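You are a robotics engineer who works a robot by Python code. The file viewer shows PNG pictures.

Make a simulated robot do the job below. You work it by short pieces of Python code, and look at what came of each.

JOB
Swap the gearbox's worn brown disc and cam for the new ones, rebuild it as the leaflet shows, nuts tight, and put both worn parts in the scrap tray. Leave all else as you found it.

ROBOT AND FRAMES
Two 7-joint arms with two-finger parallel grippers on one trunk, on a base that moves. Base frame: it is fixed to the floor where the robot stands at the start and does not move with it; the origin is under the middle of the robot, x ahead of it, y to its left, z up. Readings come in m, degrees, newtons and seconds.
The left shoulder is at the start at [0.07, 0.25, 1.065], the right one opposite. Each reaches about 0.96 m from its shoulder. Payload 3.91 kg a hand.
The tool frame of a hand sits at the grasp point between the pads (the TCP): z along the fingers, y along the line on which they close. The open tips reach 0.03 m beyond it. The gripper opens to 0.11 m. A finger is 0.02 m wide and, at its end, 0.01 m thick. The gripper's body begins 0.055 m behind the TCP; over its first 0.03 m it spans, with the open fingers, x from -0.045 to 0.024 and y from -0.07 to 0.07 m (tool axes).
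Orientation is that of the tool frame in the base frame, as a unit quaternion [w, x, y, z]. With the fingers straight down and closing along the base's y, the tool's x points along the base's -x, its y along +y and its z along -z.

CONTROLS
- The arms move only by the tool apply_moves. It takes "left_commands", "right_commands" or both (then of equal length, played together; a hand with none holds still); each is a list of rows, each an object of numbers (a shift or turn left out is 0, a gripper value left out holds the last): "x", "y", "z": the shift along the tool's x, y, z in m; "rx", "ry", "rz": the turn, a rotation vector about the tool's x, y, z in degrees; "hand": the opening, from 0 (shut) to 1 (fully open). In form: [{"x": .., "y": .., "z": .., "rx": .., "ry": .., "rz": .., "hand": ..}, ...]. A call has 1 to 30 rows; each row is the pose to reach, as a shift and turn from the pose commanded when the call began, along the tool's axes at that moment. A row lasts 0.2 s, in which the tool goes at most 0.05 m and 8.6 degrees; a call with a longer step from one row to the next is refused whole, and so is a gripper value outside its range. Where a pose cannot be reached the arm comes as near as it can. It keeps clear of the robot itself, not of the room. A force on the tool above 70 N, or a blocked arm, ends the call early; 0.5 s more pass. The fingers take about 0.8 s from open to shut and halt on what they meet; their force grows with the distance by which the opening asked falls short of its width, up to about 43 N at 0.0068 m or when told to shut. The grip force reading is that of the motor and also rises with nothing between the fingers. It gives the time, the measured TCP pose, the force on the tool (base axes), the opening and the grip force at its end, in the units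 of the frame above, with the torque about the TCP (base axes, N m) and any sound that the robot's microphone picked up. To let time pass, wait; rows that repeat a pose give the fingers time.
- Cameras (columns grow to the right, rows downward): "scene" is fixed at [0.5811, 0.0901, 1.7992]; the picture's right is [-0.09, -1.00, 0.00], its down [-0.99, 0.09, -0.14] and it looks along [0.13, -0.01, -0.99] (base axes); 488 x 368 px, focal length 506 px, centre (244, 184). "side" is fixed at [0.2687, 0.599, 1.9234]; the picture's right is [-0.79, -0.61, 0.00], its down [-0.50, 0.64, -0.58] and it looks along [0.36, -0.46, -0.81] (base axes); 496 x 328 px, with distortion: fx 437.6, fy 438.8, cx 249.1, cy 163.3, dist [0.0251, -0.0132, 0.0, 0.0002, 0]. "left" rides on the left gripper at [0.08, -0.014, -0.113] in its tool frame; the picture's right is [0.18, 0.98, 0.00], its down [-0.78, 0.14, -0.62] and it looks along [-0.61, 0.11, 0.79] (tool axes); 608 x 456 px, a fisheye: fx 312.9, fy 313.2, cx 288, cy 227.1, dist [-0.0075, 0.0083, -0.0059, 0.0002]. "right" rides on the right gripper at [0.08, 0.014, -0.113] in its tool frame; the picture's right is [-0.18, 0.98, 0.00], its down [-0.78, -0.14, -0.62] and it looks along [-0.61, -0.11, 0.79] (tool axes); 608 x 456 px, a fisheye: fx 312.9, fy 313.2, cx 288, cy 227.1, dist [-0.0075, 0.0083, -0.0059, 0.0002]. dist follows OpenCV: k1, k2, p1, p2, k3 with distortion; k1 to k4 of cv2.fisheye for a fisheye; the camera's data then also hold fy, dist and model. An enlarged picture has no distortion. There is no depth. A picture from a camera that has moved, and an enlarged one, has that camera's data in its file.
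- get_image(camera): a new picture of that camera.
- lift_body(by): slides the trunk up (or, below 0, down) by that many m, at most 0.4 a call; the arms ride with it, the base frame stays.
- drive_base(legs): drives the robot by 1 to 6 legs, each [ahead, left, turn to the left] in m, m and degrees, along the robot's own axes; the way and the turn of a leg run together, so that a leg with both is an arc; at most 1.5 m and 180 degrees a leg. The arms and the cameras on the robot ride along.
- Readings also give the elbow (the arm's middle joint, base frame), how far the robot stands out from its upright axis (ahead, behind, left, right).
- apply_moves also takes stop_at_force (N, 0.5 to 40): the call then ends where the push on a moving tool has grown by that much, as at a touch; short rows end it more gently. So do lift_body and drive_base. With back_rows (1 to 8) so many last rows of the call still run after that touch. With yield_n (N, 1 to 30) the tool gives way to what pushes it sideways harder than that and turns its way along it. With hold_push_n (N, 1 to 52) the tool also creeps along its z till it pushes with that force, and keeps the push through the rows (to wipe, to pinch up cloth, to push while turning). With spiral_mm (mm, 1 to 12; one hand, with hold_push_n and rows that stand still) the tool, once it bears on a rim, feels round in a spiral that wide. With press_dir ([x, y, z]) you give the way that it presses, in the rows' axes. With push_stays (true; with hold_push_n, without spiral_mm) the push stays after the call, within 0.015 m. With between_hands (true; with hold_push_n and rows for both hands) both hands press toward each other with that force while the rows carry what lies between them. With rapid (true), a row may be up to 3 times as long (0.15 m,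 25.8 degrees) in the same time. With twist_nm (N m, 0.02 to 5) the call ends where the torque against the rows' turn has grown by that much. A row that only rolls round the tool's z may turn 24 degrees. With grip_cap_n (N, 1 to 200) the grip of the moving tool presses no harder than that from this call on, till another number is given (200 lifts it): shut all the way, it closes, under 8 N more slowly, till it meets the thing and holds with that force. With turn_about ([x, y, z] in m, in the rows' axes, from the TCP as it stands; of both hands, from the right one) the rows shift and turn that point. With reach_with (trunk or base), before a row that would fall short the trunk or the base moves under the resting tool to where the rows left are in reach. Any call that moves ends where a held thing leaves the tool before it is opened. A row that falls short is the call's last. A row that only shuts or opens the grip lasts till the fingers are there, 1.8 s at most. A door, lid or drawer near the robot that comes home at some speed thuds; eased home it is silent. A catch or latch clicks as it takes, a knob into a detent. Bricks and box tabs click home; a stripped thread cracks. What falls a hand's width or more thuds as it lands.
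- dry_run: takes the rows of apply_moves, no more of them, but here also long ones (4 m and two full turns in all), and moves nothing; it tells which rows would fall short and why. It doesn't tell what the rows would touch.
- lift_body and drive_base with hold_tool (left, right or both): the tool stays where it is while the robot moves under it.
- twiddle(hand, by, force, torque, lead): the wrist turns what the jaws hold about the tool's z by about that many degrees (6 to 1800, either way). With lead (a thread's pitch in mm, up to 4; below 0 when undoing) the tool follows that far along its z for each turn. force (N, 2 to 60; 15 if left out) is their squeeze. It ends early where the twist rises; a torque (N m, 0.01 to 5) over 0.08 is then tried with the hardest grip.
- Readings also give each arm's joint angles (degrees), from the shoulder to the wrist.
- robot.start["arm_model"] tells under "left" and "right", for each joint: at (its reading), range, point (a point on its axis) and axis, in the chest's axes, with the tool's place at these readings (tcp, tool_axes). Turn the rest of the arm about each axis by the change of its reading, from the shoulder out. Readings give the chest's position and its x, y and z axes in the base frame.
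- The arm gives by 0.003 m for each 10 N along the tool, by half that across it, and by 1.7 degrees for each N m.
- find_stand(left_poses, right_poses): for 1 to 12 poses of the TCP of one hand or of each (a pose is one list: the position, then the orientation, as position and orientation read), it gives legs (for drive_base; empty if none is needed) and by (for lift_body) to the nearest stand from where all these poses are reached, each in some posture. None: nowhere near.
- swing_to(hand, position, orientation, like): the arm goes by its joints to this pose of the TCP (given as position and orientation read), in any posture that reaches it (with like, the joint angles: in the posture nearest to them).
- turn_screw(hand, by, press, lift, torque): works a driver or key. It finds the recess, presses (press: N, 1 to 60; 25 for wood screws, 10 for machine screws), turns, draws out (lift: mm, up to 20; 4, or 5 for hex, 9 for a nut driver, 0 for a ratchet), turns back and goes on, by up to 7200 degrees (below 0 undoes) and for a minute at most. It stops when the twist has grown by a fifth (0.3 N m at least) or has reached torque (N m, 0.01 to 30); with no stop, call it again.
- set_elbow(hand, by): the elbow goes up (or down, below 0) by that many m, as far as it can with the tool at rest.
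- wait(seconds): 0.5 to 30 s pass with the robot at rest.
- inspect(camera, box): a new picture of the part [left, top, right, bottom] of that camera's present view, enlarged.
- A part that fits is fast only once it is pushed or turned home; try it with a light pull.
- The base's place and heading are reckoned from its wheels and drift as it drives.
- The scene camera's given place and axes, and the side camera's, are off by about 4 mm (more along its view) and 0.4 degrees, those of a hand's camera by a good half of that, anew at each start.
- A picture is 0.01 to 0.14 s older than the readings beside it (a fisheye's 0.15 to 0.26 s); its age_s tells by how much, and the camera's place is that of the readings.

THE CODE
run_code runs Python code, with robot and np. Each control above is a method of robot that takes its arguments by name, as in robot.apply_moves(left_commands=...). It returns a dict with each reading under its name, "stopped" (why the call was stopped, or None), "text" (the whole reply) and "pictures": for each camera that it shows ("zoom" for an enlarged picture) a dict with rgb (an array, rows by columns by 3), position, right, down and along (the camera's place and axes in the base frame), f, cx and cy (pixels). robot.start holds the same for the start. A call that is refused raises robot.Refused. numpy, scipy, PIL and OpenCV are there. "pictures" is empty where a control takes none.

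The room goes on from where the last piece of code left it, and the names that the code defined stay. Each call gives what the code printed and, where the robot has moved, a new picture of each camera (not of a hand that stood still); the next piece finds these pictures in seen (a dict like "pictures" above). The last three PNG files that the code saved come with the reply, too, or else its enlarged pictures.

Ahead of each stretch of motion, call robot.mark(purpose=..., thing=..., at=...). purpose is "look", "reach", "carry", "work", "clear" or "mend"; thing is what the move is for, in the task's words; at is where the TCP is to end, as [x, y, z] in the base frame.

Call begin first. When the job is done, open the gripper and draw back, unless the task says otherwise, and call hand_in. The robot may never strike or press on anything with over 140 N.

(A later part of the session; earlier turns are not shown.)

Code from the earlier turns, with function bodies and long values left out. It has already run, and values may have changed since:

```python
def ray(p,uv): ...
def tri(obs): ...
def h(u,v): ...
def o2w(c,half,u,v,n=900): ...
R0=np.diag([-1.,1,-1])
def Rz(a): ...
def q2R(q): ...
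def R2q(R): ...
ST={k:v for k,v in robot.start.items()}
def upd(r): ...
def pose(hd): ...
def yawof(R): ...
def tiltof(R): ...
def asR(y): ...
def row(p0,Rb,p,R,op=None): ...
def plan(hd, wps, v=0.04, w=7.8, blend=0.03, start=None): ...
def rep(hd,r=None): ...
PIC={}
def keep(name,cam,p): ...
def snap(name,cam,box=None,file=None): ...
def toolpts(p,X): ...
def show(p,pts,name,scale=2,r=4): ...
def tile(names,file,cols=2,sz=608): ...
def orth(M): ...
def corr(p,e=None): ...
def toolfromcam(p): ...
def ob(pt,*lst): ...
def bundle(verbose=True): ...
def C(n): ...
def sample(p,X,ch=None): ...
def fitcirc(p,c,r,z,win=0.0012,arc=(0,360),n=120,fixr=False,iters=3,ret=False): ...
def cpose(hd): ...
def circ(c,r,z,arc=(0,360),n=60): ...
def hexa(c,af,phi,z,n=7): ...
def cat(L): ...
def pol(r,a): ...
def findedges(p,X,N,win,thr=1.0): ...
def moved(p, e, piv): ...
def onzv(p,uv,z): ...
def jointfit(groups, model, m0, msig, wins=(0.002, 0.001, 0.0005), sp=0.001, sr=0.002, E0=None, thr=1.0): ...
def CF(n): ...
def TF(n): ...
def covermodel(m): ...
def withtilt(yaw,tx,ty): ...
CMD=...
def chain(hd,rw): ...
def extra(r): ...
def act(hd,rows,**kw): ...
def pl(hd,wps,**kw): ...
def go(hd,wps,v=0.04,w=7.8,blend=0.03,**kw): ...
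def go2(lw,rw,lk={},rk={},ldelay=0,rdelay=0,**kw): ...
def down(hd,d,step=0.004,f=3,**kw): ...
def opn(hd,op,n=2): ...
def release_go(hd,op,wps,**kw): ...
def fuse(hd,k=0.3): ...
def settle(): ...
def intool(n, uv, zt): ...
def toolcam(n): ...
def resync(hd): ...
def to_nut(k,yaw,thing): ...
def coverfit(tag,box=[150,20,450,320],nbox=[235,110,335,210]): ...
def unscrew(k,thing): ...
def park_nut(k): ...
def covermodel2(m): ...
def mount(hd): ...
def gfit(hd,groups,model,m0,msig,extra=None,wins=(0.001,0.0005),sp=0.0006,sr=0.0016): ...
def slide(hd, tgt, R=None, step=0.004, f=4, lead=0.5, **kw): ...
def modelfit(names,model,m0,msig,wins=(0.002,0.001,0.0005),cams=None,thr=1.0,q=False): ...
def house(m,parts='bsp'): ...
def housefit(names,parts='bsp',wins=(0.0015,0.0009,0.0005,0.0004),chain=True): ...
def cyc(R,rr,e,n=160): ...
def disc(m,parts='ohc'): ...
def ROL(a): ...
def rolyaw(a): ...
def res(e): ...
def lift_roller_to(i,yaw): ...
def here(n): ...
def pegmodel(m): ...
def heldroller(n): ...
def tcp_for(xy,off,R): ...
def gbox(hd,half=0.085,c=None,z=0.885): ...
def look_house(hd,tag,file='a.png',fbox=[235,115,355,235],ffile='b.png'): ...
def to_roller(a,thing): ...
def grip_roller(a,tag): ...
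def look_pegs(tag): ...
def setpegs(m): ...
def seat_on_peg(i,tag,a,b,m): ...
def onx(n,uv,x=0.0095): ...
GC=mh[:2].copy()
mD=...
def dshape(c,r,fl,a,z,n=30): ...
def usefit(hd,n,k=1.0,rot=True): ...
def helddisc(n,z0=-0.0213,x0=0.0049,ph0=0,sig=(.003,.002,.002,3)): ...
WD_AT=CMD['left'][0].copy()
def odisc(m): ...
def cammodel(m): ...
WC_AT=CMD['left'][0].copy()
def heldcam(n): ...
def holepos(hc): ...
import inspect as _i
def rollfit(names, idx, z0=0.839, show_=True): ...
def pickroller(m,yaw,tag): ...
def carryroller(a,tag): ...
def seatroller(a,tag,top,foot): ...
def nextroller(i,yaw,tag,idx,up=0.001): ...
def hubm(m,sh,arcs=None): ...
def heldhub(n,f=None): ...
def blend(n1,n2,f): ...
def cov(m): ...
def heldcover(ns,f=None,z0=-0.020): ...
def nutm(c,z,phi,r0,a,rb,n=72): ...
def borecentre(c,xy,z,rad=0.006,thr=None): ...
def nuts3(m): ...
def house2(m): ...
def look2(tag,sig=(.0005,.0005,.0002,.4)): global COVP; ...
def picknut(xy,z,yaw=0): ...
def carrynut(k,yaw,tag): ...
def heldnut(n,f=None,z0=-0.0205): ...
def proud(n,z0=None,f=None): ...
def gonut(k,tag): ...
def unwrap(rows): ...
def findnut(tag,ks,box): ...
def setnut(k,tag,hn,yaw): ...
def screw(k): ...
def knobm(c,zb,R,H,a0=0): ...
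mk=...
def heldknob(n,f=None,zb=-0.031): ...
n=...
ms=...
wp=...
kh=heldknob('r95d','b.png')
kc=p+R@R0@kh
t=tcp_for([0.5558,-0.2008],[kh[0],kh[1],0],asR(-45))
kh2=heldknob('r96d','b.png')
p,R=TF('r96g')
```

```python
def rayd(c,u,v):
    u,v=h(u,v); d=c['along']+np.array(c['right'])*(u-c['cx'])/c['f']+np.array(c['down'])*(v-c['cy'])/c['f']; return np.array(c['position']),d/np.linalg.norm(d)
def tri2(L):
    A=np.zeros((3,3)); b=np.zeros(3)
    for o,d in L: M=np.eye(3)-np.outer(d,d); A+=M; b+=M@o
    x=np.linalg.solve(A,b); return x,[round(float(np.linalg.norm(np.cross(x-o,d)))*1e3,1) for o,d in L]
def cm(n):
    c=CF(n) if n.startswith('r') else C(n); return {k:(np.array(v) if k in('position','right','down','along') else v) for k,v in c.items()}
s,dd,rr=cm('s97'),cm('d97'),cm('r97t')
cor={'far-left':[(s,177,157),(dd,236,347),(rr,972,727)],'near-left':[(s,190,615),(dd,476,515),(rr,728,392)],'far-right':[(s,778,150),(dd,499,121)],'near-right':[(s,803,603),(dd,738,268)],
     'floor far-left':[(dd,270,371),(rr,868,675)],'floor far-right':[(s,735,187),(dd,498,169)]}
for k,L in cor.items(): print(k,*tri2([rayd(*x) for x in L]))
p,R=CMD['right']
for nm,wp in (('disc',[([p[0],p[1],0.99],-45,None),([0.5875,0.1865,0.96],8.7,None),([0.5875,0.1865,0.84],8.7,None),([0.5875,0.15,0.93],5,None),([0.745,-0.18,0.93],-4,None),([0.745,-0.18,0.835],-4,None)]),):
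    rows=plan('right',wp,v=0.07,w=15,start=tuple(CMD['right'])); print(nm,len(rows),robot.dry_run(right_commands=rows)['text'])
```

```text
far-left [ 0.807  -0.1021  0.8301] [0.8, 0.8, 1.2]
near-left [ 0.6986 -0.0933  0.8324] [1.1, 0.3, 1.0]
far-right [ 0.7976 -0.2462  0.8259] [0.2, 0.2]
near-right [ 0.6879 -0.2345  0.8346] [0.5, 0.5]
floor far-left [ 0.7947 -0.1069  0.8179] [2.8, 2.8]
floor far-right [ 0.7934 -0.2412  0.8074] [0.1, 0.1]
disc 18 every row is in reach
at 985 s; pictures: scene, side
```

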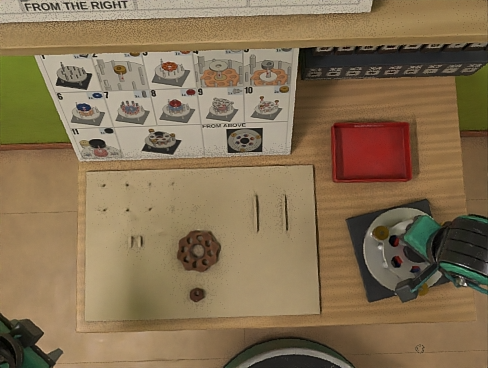

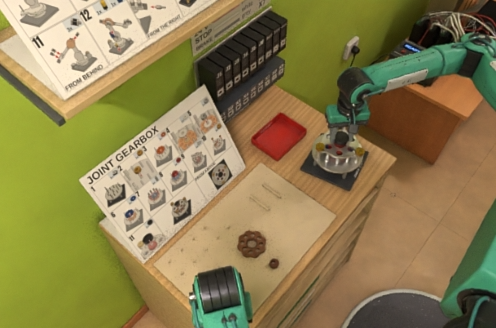

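```python
sc0=C('s50'); sd0=C('d50')
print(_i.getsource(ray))
o1,d1=sc0['position'],None
A=ray(sc0,0,54); B=ray(sc0,487,38); S=ray(sd0,66,118); S2=ray(sd0,215,12)
def od(x,c): 
    return (np.array(x[0]),np.array(x[1])) if np.ndim(x[0]) else (np.array(c['position']),np.array(x))
(oa,da),(ob,db)=od(A,sc0),od(B,sc0); n=np.cross(da,db)
for x in (S,S2):
    o,d=od(x,sd0); t_=((oa-o)@n)/(d@n); print(o+t_*d)
```

```text
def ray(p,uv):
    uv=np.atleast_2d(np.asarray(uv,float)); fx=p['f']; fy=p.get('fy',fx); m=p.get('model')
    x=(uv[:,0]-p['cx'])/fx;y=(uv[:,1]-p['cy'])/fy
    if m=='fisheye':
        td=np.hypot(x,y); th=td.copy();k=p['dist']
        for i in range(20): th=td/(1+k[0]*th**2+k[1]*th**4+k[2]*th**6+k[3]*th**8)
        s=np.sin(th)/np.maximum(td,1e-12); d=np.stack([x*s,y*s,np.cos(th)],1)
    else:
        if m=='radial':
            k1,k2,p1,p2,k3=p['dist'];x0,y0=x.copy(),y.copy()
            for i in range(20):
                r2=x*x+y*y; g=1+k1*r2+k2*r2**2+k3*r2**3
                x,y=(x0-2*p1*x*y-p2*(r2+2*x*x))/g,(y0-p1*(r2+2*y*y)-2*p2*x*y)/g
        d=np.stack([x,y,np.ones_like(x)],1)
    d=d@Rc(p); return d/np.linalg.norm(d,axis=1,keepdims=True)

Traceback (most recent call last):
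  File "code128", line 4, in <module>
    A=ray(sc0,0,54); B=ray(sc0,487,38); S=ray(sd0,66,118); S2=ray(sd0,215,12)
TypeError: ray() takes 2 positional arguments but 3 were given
at 985 s; pictures: none, as the robot has not moved
```

```python
da,db=ray(sc0,[[0,54],[487,38]]); n=np.cross(da,db); oa=np.array(sc0['position']); o=np.array(sd0['position'])
for d in ray(sd0,[[66,118],[215,12],[140,66]]):
    t_=((oa-o)@n)/(d@n); print(o+t_*d)
snap('d98','side',[0,0,300,200],'a.png')
```

```text
[0.752  0.4212 1.4289]
[0.7273 0.1084 1.4452]
[0.7414 0.2793 1.4348]
at 985 s; pictures: a.png
```

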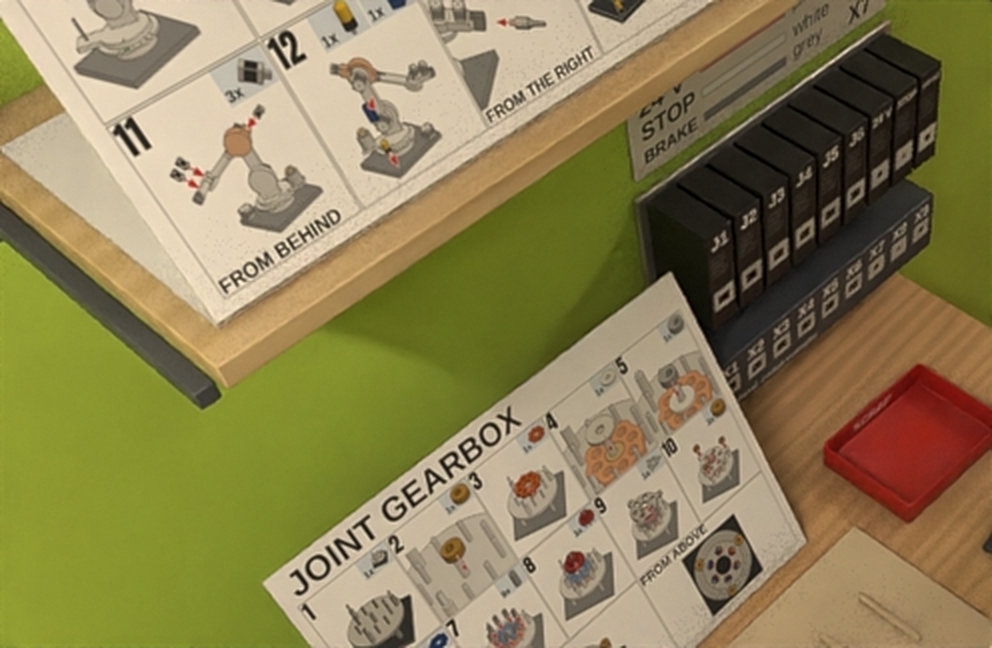

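```python
usefit('right','r96g'); p,R=CMD['right']
robot.mark(purpose='clear',thing='black knob',at=[float(p[0]),float(p[1]),0.99])
act('right',[dict(hand=0.058/0.11)])
p,R=CMD['right']; p=p.copy(); q=np.array([0.5875,0.1865]); WY=-36.3
robot.mark(purpose='reach',thing='worn brown disc',at=[0.5875,0.1865,0.840])
wp=[([p[0],p[1],0.965],R,0.058),([p[0],p[1],0.998],R,0.06),([q[0]-0.005,q[1]-0.06,0.965],WY,0.094),([q[0],q[1],0.92],WY,0.094),([q[0],q[1],0.868],WY,0.094)]
go('right',wp,blend=0.025); settle()
snap('r99g','right',[170,30,420,270]); here('r99g')
mw_=modelfit(['r99g'],lambda m:disc(np.r_[m,mD[4:]]),[q[0],q[1],0.818,143.7],[.003,.003,.002,3],wins=(0.003,0.0015,0.0007,0.0004),thr=0.5)
show(CF('r99g'),disc(np.r_[mw_,mD[4:]])[0],'a.png',r=1); print(ST['right_joint angles'],ST['right_elbow'])
```

```text
r t=985.4 p=[ 0.5565 -0.201   0.9425] yaw=-44.92 tilt=[0.04 0.11] F=[1.0, -0.5, 0.9] T=[0.01, 0.02, 0.0] op=0.0579 g=0.1 stop=None
   est [ 0.556 -0.201  0.943] meas-chain mm [-0.2  0.4 -0. ] deg [0.04 0.06 0.01]
r t=988.8 p=[0.5873 0.1874 0.868 ] yaw=-36.36 tilt=[0.04 0.11] F=[0.5, -0.1, 0.0] T=[0.02, 0.0, -0.03] op=0.0942 g=0.0 stop=None
   est [0.5875 0.1869 0.8679] meas-chain mm [-0.1  1.5 -0.3] deg [ 0.11 -0.04  0.01]
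  fit [  0.5875   0.1861   0.8184 144.0958] n 400 inl 342
[79.0, -9.7, -89.1, 62.7, -101.1, 87.1, -71.1] [0.4518, -0.1647, 1.0802]
at 989 s; pictures: scene, right, side, a.png
```

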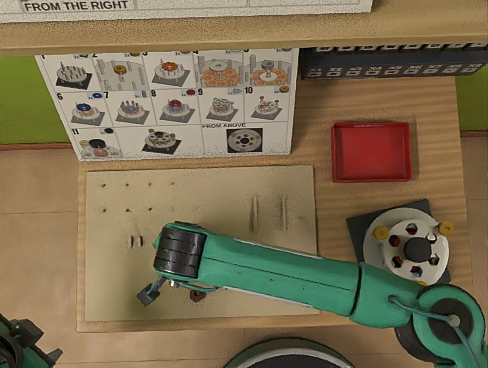

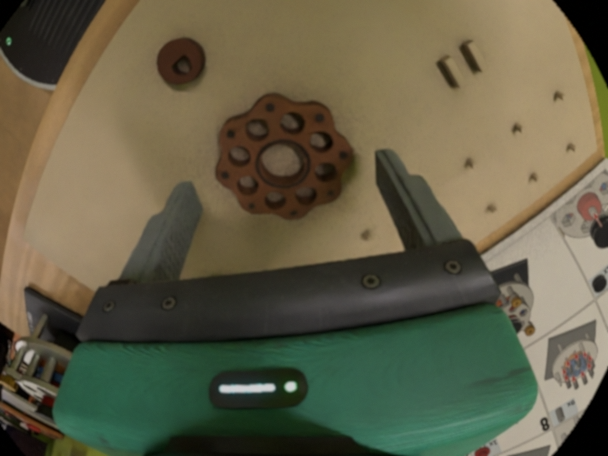

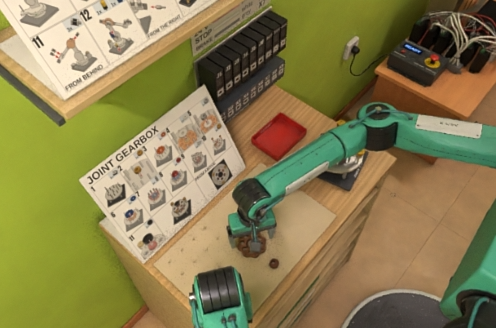

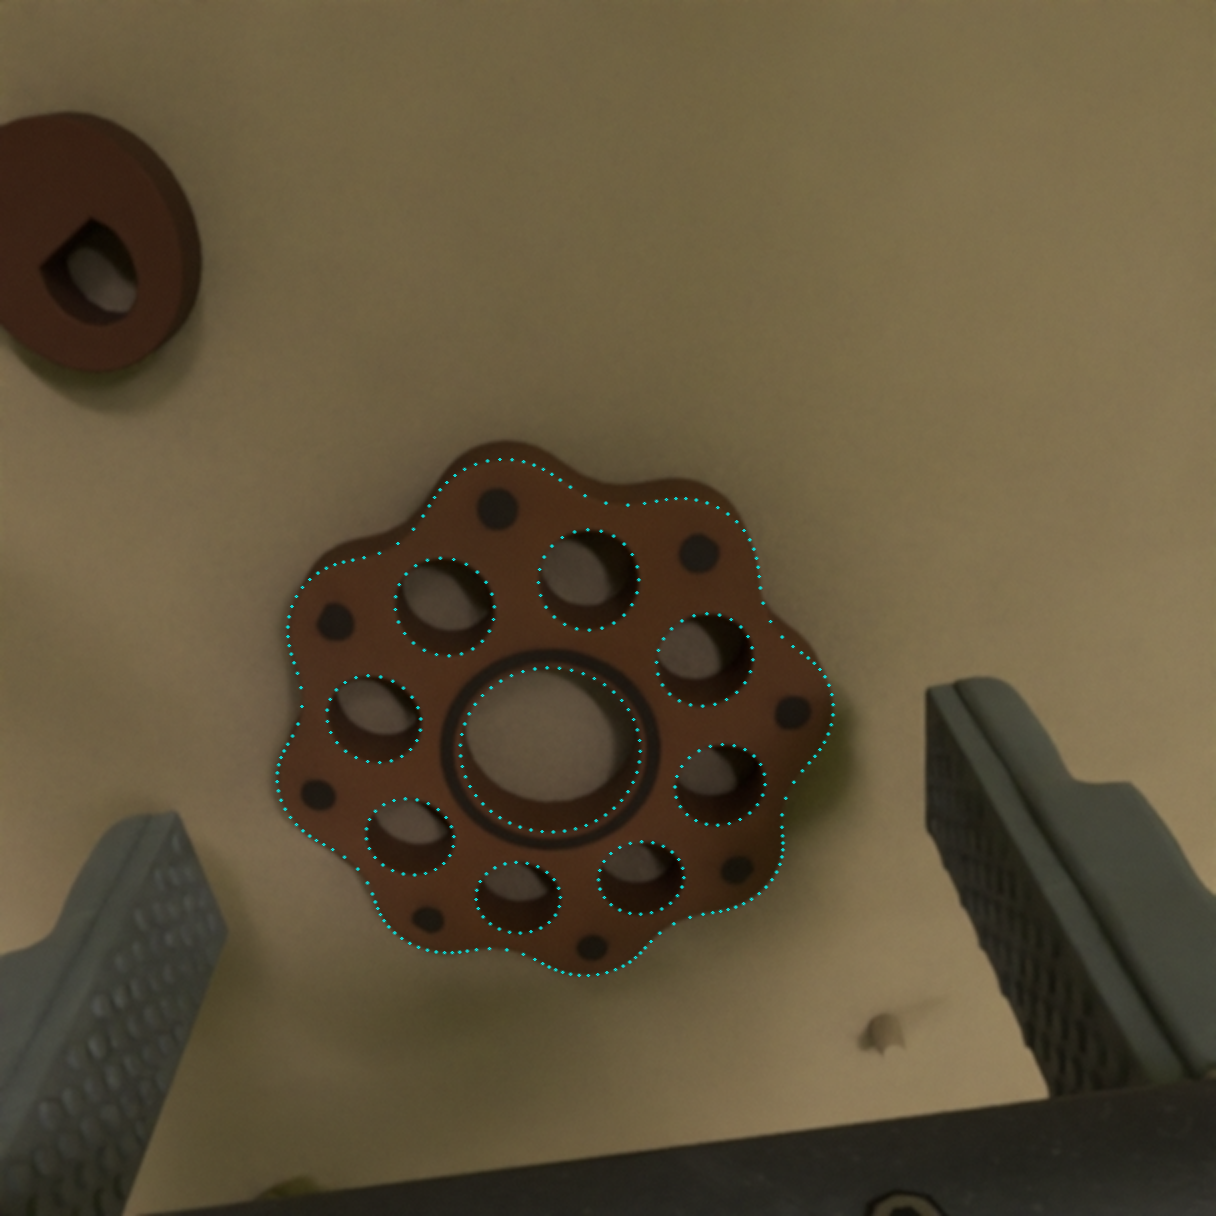

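```python
WY=mw_[3]-180
slide('right',[mw_[0],mw_[1],mw_[2]+0.022],R=WY,step=0.008,f=None,lead=0.5)
act('right',[dict(hand=0.0)],grip_cap_n=20)
assert 0.077<ST['right_opening']<0.083
TC=np.array([0.7478,-0.169]); t=TC+pol(0.004,86); TY=-26.5
robot.mark(purpose='carry',thing='worn brown disc to the scrap tray',at=[float(t[0]),float(t[1]),0.836])
p,R=CMD['right']; p=p.copy()
wp=[([p[0],p[1],0.875],R,None),([p[0]+0.02,p[1]-0.05,0.925],WY,None),([t[0]-0.01,t[1]+0.025,0.925],TY,None),([t[0],t[1],0.90],TY,None),([t[0],t[1],0.876],TY,None)]
go('right',wp,blend=0.025); settle()
snap('r100g','right',[110,10,470,300]); here('r100g'); print(ST['right_joint angles'],ST['right_elbow'])
def rect(c,a,L,W,z,n=30):
    u=pol(1,a); v=pol(1,a+90); X=[];N=[]
    for s_ in(-1,1):
        for w in np.linspace(-W+0.008,W-0.008,n): X.append(np.r_[c+u*L*s_+v*w,z]); N.append(np.r_[u*s_,0])
        for l in np.linspace(-L+0.008,L-0.008,n): X.append(np.r_[c+v*W*s_+u*l,z]); N.append(np.r_[v*s_,0])
    return np.array(X),np.array(N)
show(CF('r100g'),np.vstack([rect(TC,86,0.0715,0.0545,0.831)[0],rect(TC,86,0.0685,0.0515,0.804,10)[0]]),'a.png',r=1)
hw=helddisc('r100g',z0=-0.022,x0=0)
```

```text
r t=990.5 p=[0.5869 0.1859 0.8394] yaw=-35.89 tilt=[-0.11  0.04] F=[0.0, 0.3, -1.0] T=[0.01, 0.02, -0.01] op=0.0942 g=0.1 stop=None
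   est [0.5875 0.1863 0.8403] meas-chain mm [-0.2  0.6 -0.2] deg [0.04 0.09 0.05]
r t=991.8 p=[0.5885 0.1862 0.8399] yaw=-35.89 tilt=[ 0.15 -0.29] F=[0.4, -0.1, 0.2] T=[0.02, -0.01, 0.0] op=0.0795 g=17.1 stop=None
   est [0.5876 0.1863 0.8404] meas-chain mm [0.4 0.2 0.2] deg [-0.29 -0.19  0.01]
r t=994.9 p=[ 0.7482 -0.1657  0.876 ] yaw=-26.71 tilt=[0.03 0.11] F=[-0.4, 0.4, 0.0] T=[0.0, -0.03, 0.01] op=0.0795 g=16.9 stop=None
   est [ 0.748  -0.165   0.8759] meas-chain mm [-0.4 -0.1 -0.2] deg [-0.01  0.04 -0.25]
[81.2, 22.2, -87.0, 60.9, -97.0, 85.5, -114.4] [0.4457, -0.3827, 1.0962]
  fit [ 0.0002 -0.0001 -0.0231 -0.1829] n 400 inl 365
at 995 s; pictures: scene, right, side, a.png
```

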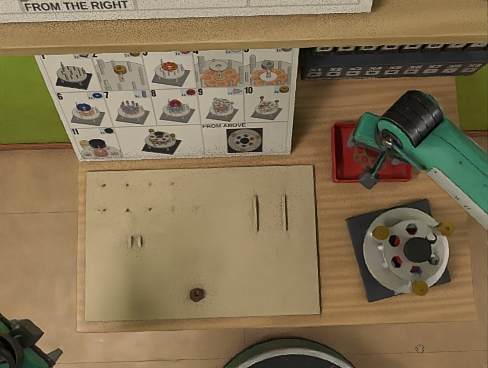

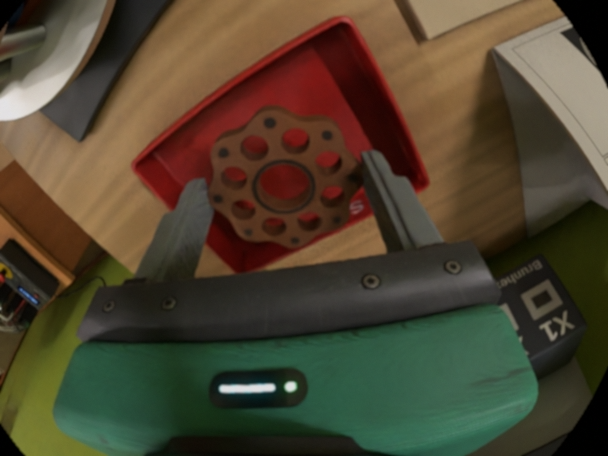

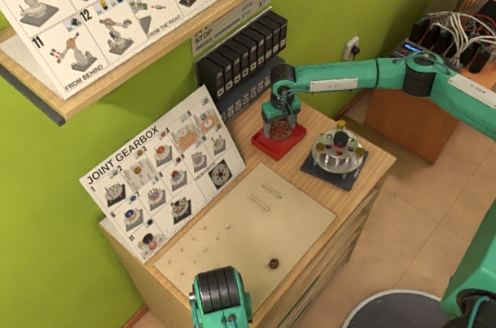

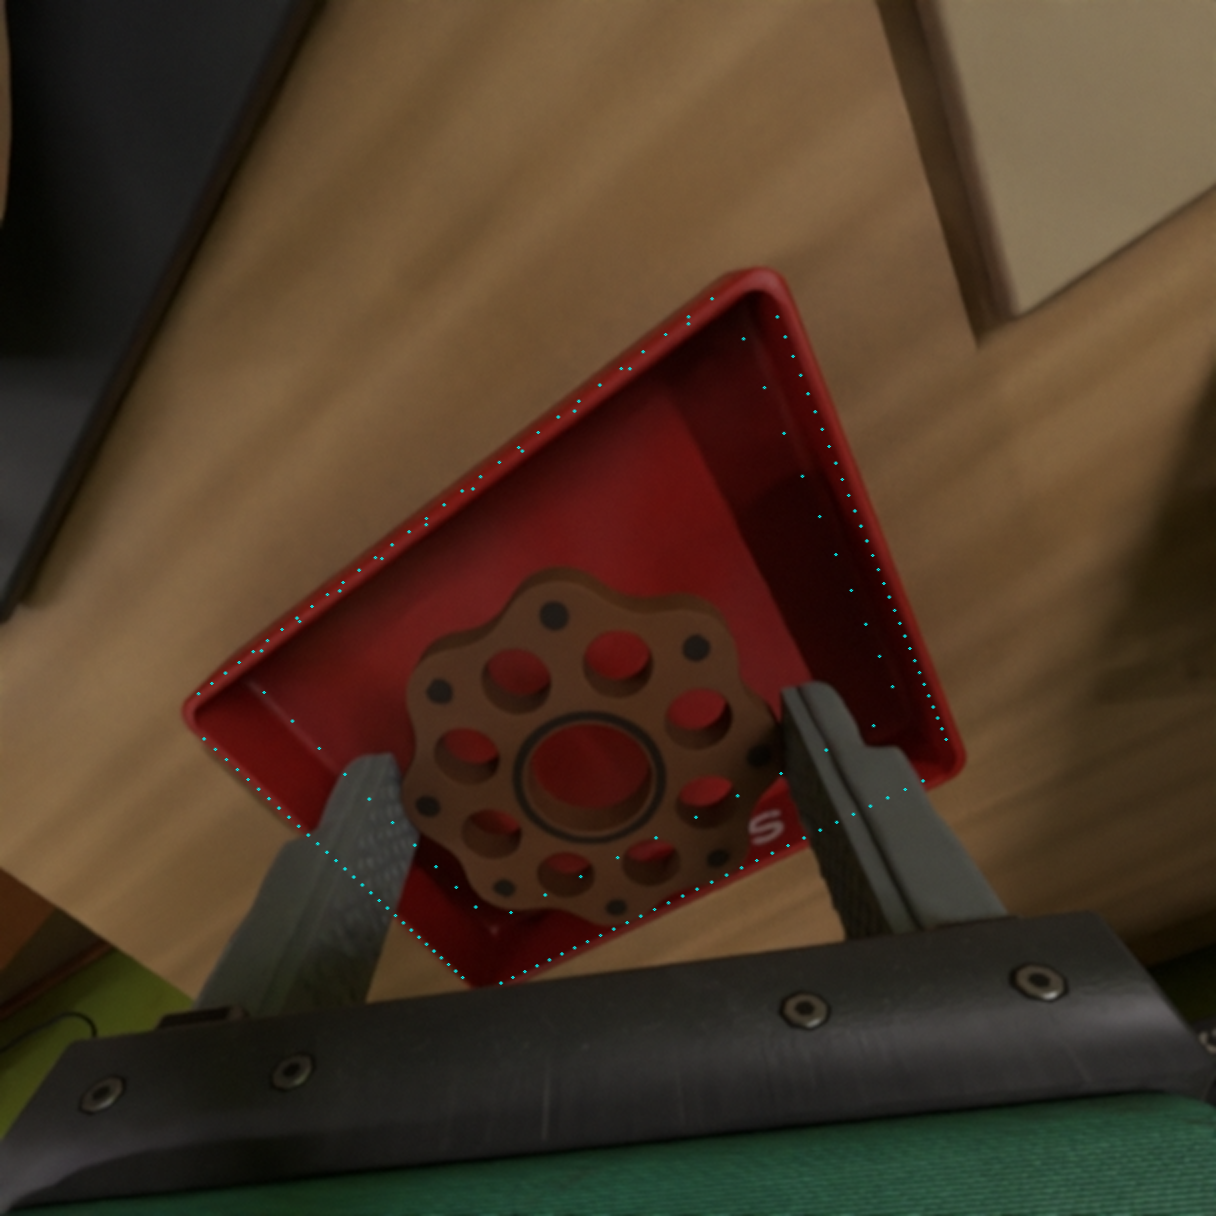

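```python
r=slide('right',[0.7487,-0.163,0.831],R=TY,step=0.004,f=3,lead=0.25); settle(); rep('right')
snap('r101g','right',[110,10,470,300],'a.png')
```

```text
r t=998.4 p=[ 0.7489 -0.1631  0.8368] yaw=-26.71 tilt=[0.03 0.11] F=[-0.2, 0.0, 0.0] T=[0.0, 0.01, -0.03] op=0.0795 g=17.1 stop=stopped in row 12 (right hand): the force on the tool changed by as much as was asked; the commanded pose now lies on the row's line, as far along as the tool got
  > stopped in row 12 (right hand): the force on the tool changed by as much as was asked; the commanded pose now lies on the row's line, as far along as the tool got
   est [ 0.749  -0.1628  0.8368] meas-chain mm [0.3 0.2 5.8] deg [ 0.07  0.03 -0.3 ]
r t=998.9 p=[ 0.748  -0.1644  0.8376] yaw=-26.71 tilt=[0.03 0.11] F=[0.0, -0.8, -0.2] T=[0.02, 0.01, 0.0] op=0.0795 g=17.2 stop=None
at 999 s; pictures: scene, right, side, a.png
```

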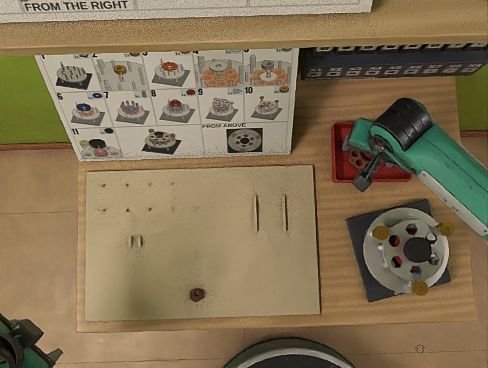

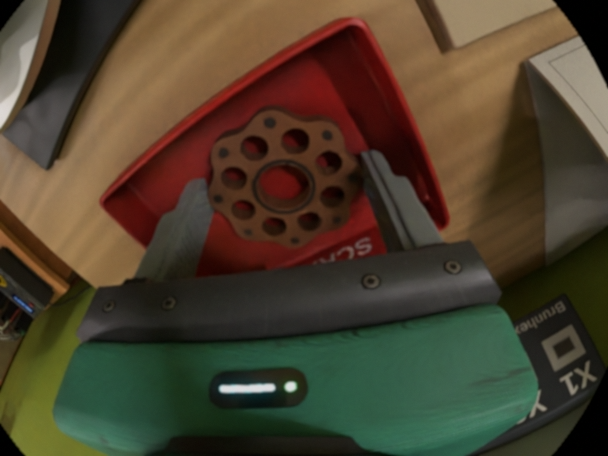

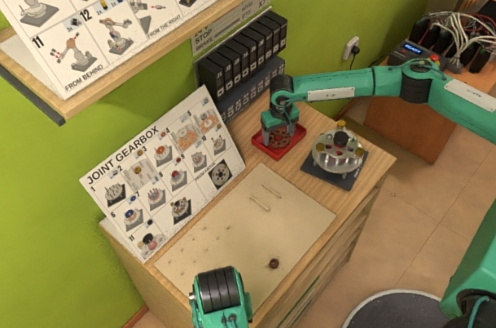

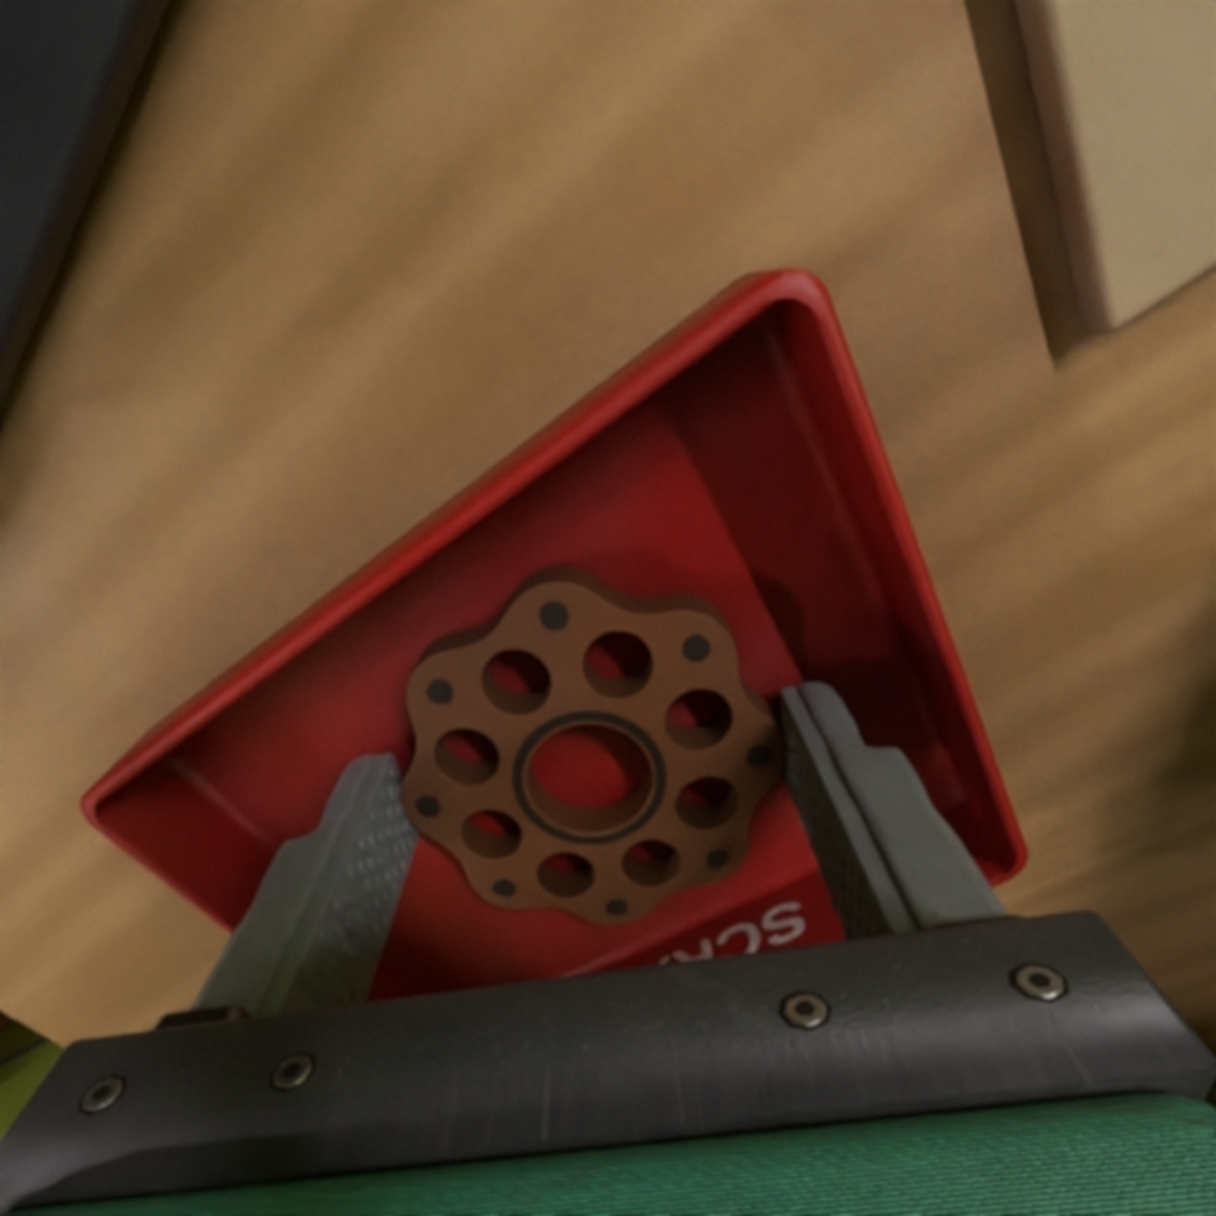

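```python
p,R=CMD['right']
robot.mark(purpose='clear',thing='worn brown disc',at=[float(p[0]),float(p[1]),0.92])
act('right',[dict(hand=0.0865/0.11)])
p,R=CMD['right']; p=p.copy(); q=np.array([0.505,0.1932]); KY=-65
robot.mark(purpose='reach',thing='worn brown cam',at=[0.505,0.1932,0.840])
wp=[([p[0],p[1],0.88],R,0.0865),([p[0]-0.005,p[1]+0.01,0.93],R,0.085),([q[0]+0.02,q[1]-0.03,0.93],KY,0.038),([q[0],q[1],0.90],KY,0.038),([q[0],q[1],0.864],KY,0.038)]
d=robot.dry_run(right_commands=pl('right',wp,blend=0.02))['text']; print(d); assert d.startswith('every')
go('right',wp,blend=0.02); settle()
snap('r102n','right',[225,100,345,220]); here('r102n')
mod=lambda m:cat([circ(m[:2],0.0123,m[2],(KY-100,KY+100),50),circ(m[:2],0.0123,m[2]-0.01,(KY+120,KY+240),30)])
mcw=modelfit(['r102n'],mod,[q[0],q[1],0.818],[.003,.003,.0007],wins=(0.003,0.0015,0.0007,0.0004),thr=0.5)
show(CF('r102n'),mod(mcw)[0],'a.png',r=1); snap('s102','scene',[320,105,425,195],'b.png')
```

```text
r t=999.6 p=[ 0.748  -0.1641  0.8376] yaw=-26.24 tilt=[-0.14 -0.09] F=[0.5, -0.6, -0.2] T=[-0.04, -0.02, 0.02] op=0.0866 g=0.1 stop=None
   est [ 0.7487 -0.163   0.837 ] meas-chain mm [-0.9 -0.5  0.5] deg [-0.09  0.18  0.29]
every row is in reach
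r t=1003.5 p=[0.5054 0.1942 0.8635] yaw=-64.93 tilt=[0. 0.] F=[0.4, -0.1, 1.0] T=[0.04, 0.02, 0.01] op=0.0377 g=0.1 stop=None
   est [0.5051 0.1934 0.864 ] meas-chain mm [ 0.2  0.8 -0. ] deg [0.02 0.04 0.03]
  fit [0.5059 0.1936 0.8158] n 80 inl 72
at 1004 s; pictures: scene, right, side, a.png, b.png
```

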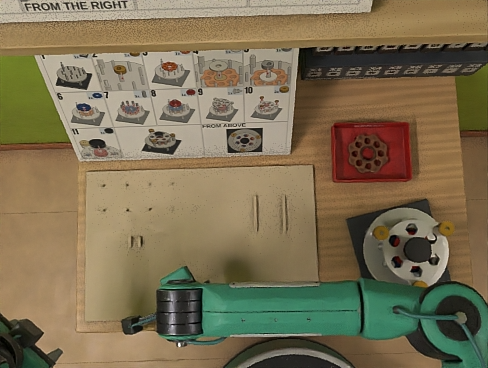

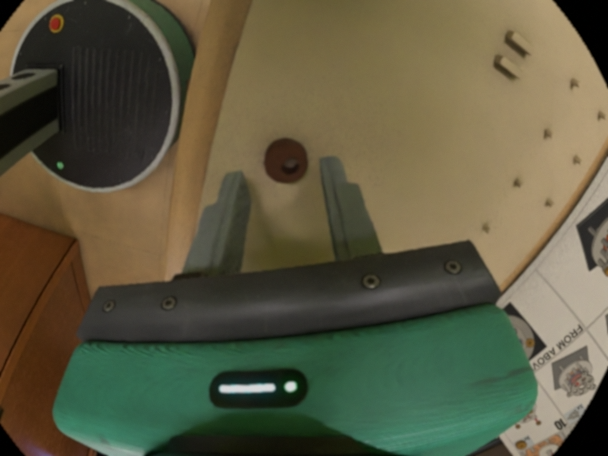

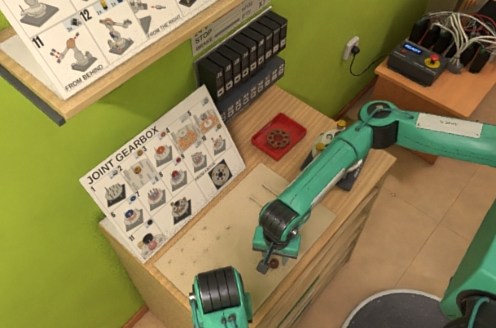

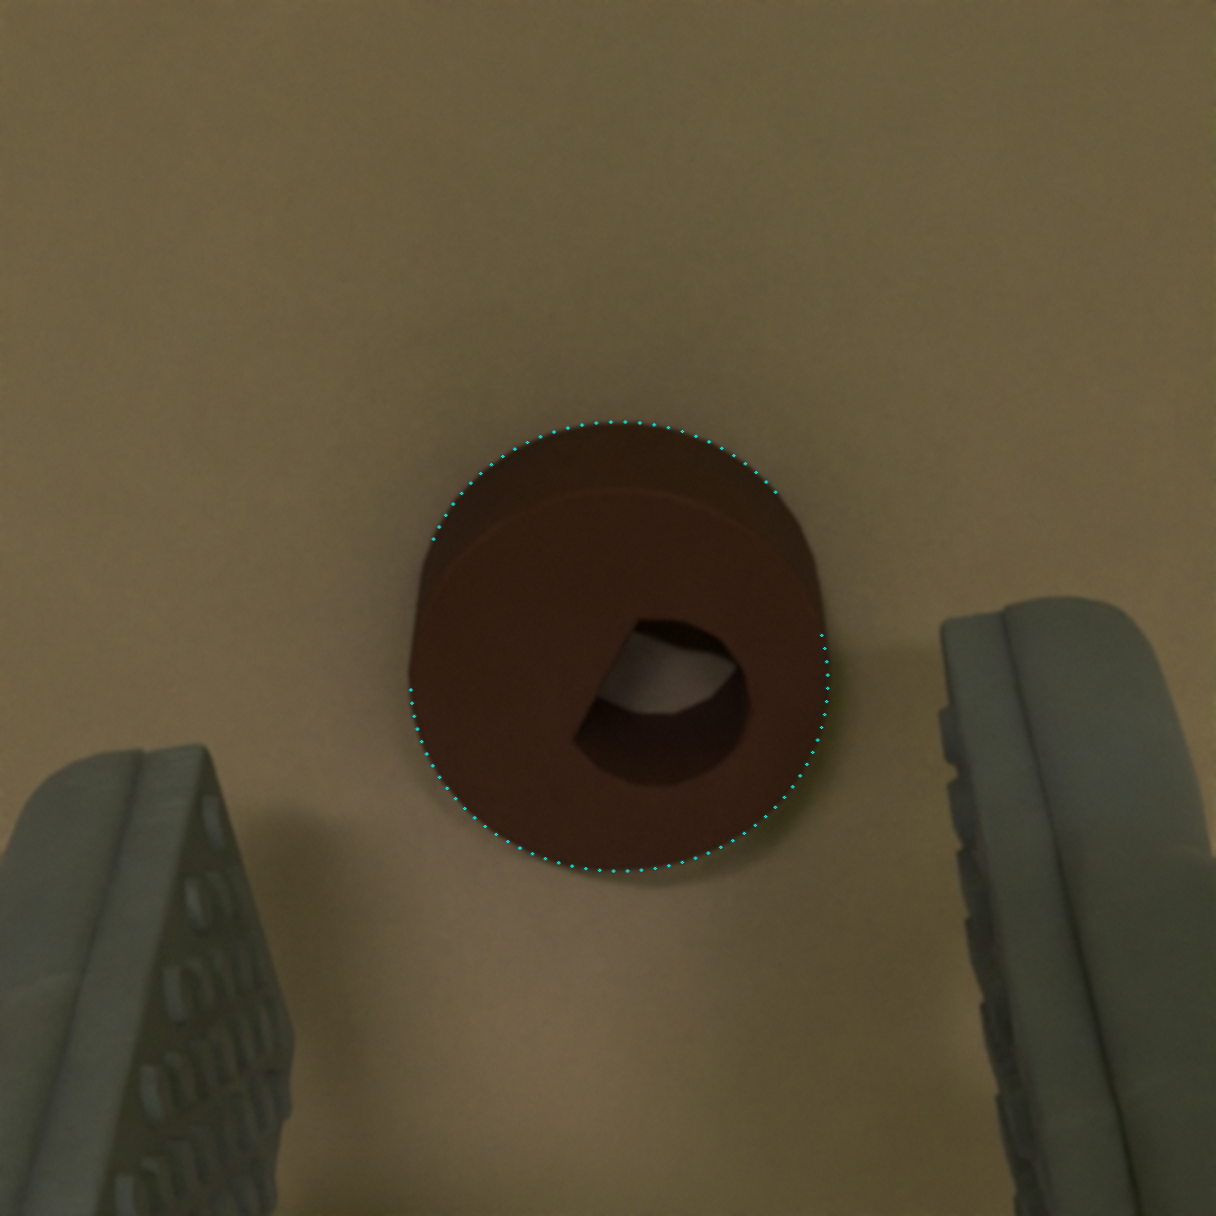

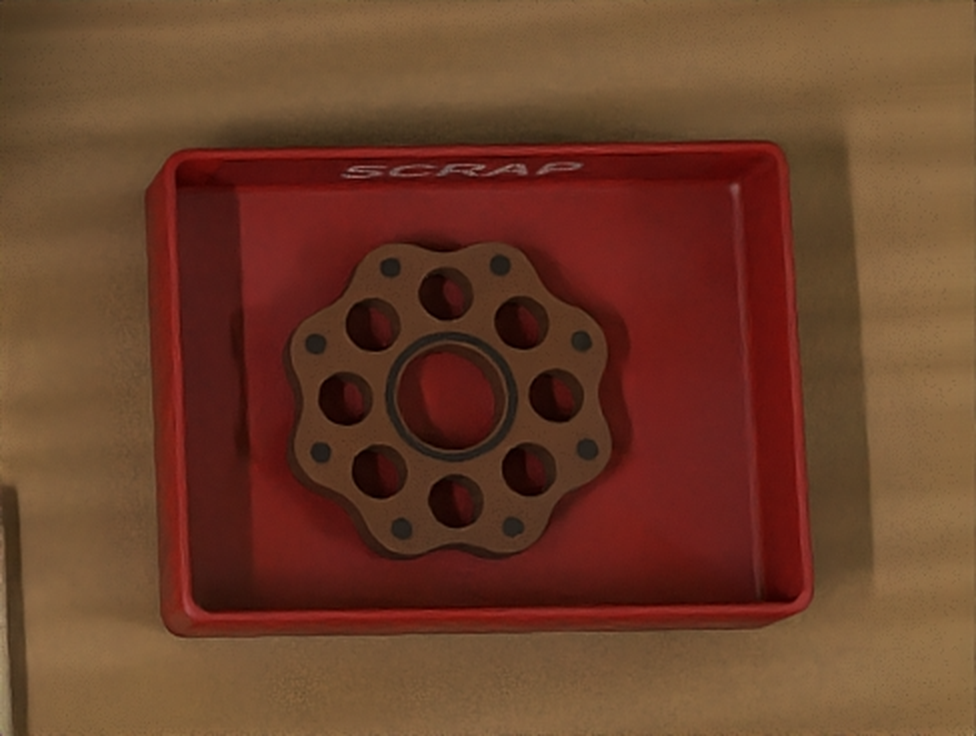

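```python
mod=lambda m:cat([circ(m[:2],m[2],0.818,(KY-100,KY+100),50),circ(m[:2],m[2],0.808,(KY+120,KY+240),30)])
mcw=modelfit(['r102n'],mod,[mcw[0],mcw[1]+0.001,0.0122],[.003,.003,.0005],wins=(0.0015,0.0007,0.0004),thr=0.5)
slide('right',[mcw[0],mcw[1],0.8405],R=KY,step=0.008,f=None,lead=0.5)
act('right',[dict(hand=0.0)],grip_cap_n=18)
assert 0.021<ST['right_opening']<0.026
t=np.array([0.7487,-0.163])-pol(0.056,86); TY=-94
robot.mark(purpose='carry',thing='worn brown cam to the scrap tray',at=[float(t[0]),float(t[1]),0.8365])
p,R=CMD['right']; p=p.copy()
wp=[([p[0],p[1],0.875],R,None),([p[0]+0.035,p[1]-0.04,0.925],KY,None),([0.70,-0.06,0.93],-84,None),([t[0]-0.003,t[1]+0.02,0.925],TY,None),([t[0],t[1],0.90],TY,None),([t[0],t[1],0.874],TY,None)]
d=robot.dry_run(right_commands=pl('right',wp,blend=0.025))['text']; print(d); assert d.startswith('every')
go('right',wp,blend=0.025); settle()
snap('r103g','right',[160,10,420,270]); here('r103g'); p,R=CMD['right']
show(CF('r103g'),np.vstack([circ(p[:2],0.0123,0.804,n=40)[0],rect(np.array([0.7485,-0.167]),86,0.070,0.0525,0.831)[0],disc(np.r_[0.7487,-0.163,0.814,-26.6,mD[4:]],'o')[0]]),'a.png',r=1)
```

```text
fit [0.5056 0.1946 0.0121] n 80 inl 72
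r t=1004.9 p=[0.5062 0.1941 0.8407] yaw=-64.93 tilt=[0. 0.] F=[0.8, -0.3, 0.9] T=[0.0, 0.0, 0.0] op=0.0377 g=0.0 stop=None
   est [0.5058 0.1946 0.8406] meas-chain mm [ 0.5 -0.1  0.5] deg [0.05 0.   0.01]
r t=1006.1 p=[0.5063 0.1939 0.8407] yaw=-64.93 tilt=[-0.13  0.22] F=[0.3, 0.3, -0.4] T=[0.0, 0.01, 0.01] op=0.024 g=15.5 stop=None
   est [0.5059 0.1944 0.8407] meas-chain mm [ 0.3 -0.5  0.1] deg [0.25 0.17 0.02]
every row is in reach
r t=1010.0 p=[ 0.7443 -0.2188  0.8751] yaw=-94.05 tilt=[ 0.16 -0.01] F=[-0.4, 1.1, -0.5] T=[0.01, 0.0, 0.04] op=0.024 g=16.3 stop=None
   est [ 0.7448 -0.219   0.8744] meas-chain mm [-0.1 -0.5  1.2] deg [-0.01 -0.12 -0.1 ]
at 1010 s; pictures: scene, right, side, a.png
```

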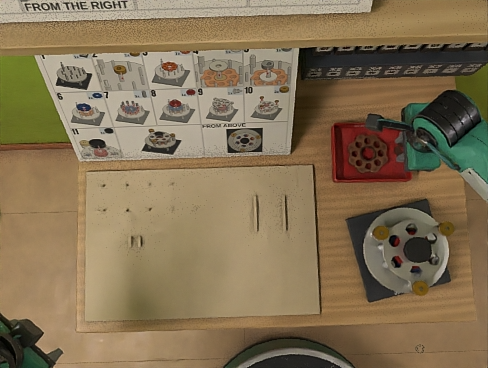

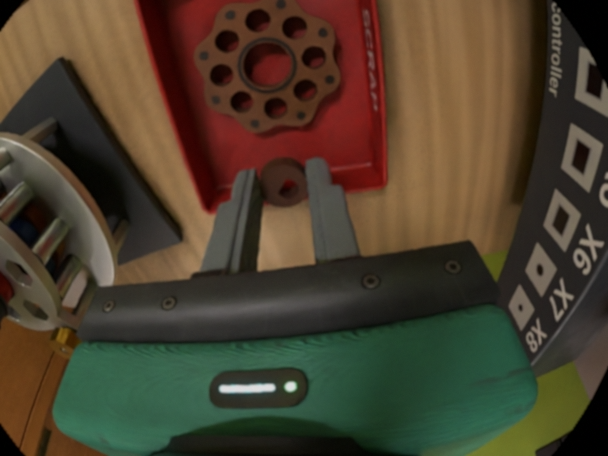

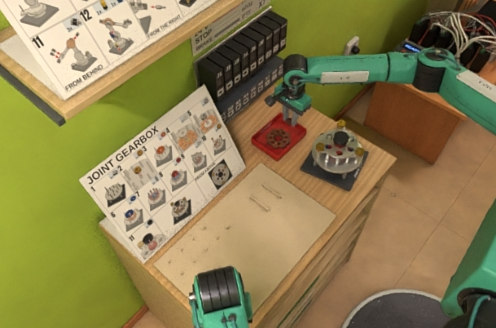

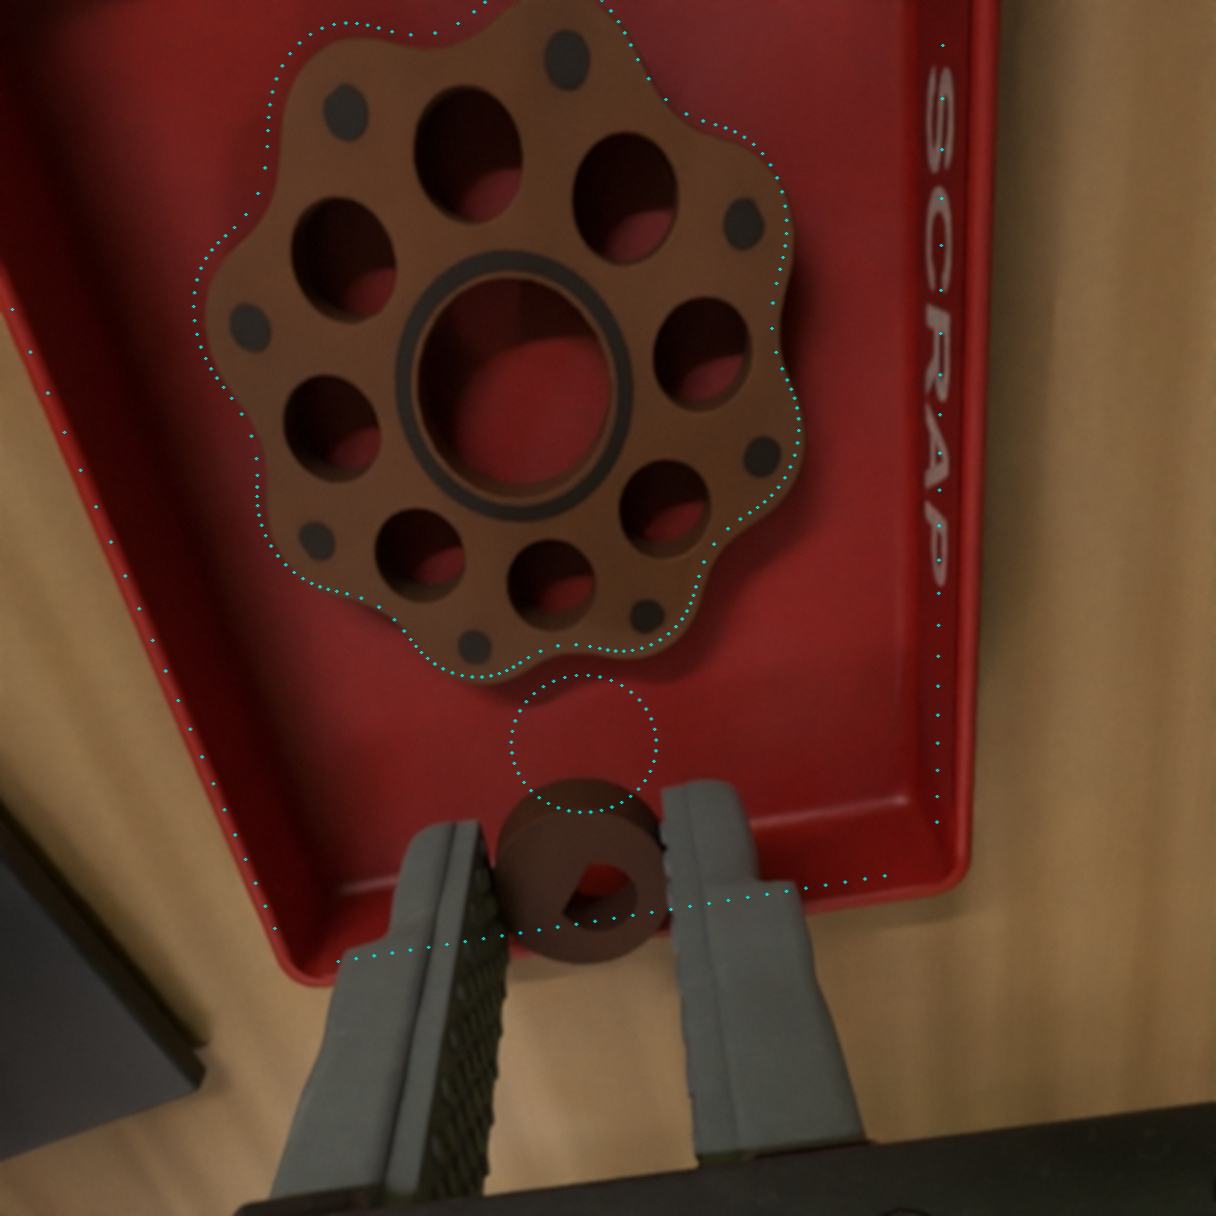

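```python
p,R=CMD['right']
r=slide('right',[p[0],p[1],0.832],R=TY,step=0.004,f=3,lead=0.25)
z=CMD['right'][0][2]; print(z)
if r['stopped'] and 0.8335<z<0.840:
    robot.mark(purpose='clear',thing='worn brown cam',at=[0.46,-0.43,1.02])
    act('right',[dict(hand=0.033/0.11)])
    p,R=CMD['right']; p=p.copy()
    wp=[([p[0],p[1],0.885],R,0.033),([p[0]-0.005,p[1]-0.01,0.95],R,0.04),([0.68,-0.31,1.015],-80,0.075),([0.46,-0.43,1.02],-45,0.11)]
    d=robot.dry_run(right_commands=pl('right',wp,blend=0.04))['text']; print(d); assert d.startswith('every')
    go('right',wp,blend=0.04); settle()
    snap('s104','scene',[320,105,480,310],'a.png'); snap('d104','side',[240,100,380,200],'b.png'); snap('s105','scene',[350,200,470,300],'c.png')
```

```text
r t=1013.3 p=[ 0.7446 -0.2202  0.8361] yaw=-94.05 tilt=[ 0.16 -0.01] F=[0.7, 0.3, 0.1] T=[-0.02, 0.02, 0.01] op=0.024 g=16.0 stop=stopped in row 11 (right hand): the force on the tool changed by as much as was asked; the commanded pose now lies on the row's line, as far along as the tool got
  > stopped in row 11 (right hand): the force on the tool changed by as much as was asked; the commanded pose now lies on the row's line, as far along as the tool got
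   est [ 0.7448 -0.2196  0.8357] meas-chain mm [ 0.  -0.6  3.7] deg [ 0.01 -0.12 -0.03]
0.8357228707756783
r t=1013.9 p=[ 0.7445 -0.2205  0.836 ] yaw=-94.05 tilt=[ 0.08 -0.08] F=[0.9, -0.9, 0.8] T=[-0.02, 0.0, 0.01] op=0.0329 g=0.1 stop=None
   est [ 0.7448 -0.2197  0.8357] meas-chain mm [-0.1 -0.3 -0. ] deg [-0.07 -0.01 -0.02]
every row is in reach
r t=1017.5 p=[ 0.459  -0.4318  1.0201] yaw=-45.18 tilt=[ 0.21 -0.09] F=[-0.1, 0.1, -0.8] T=[-0.01, -0.01, 0.02] op=0.1088 g=0.0 stop=None
   est [ 0.4599 -0.4303  1.02  ] meas-chain mm [-0.5 -0.9  0.1] deg [-0.08 -0.23 -0.19]
at 1018 s; pictures: scene, right, side, a.png, b.png, c.png
```

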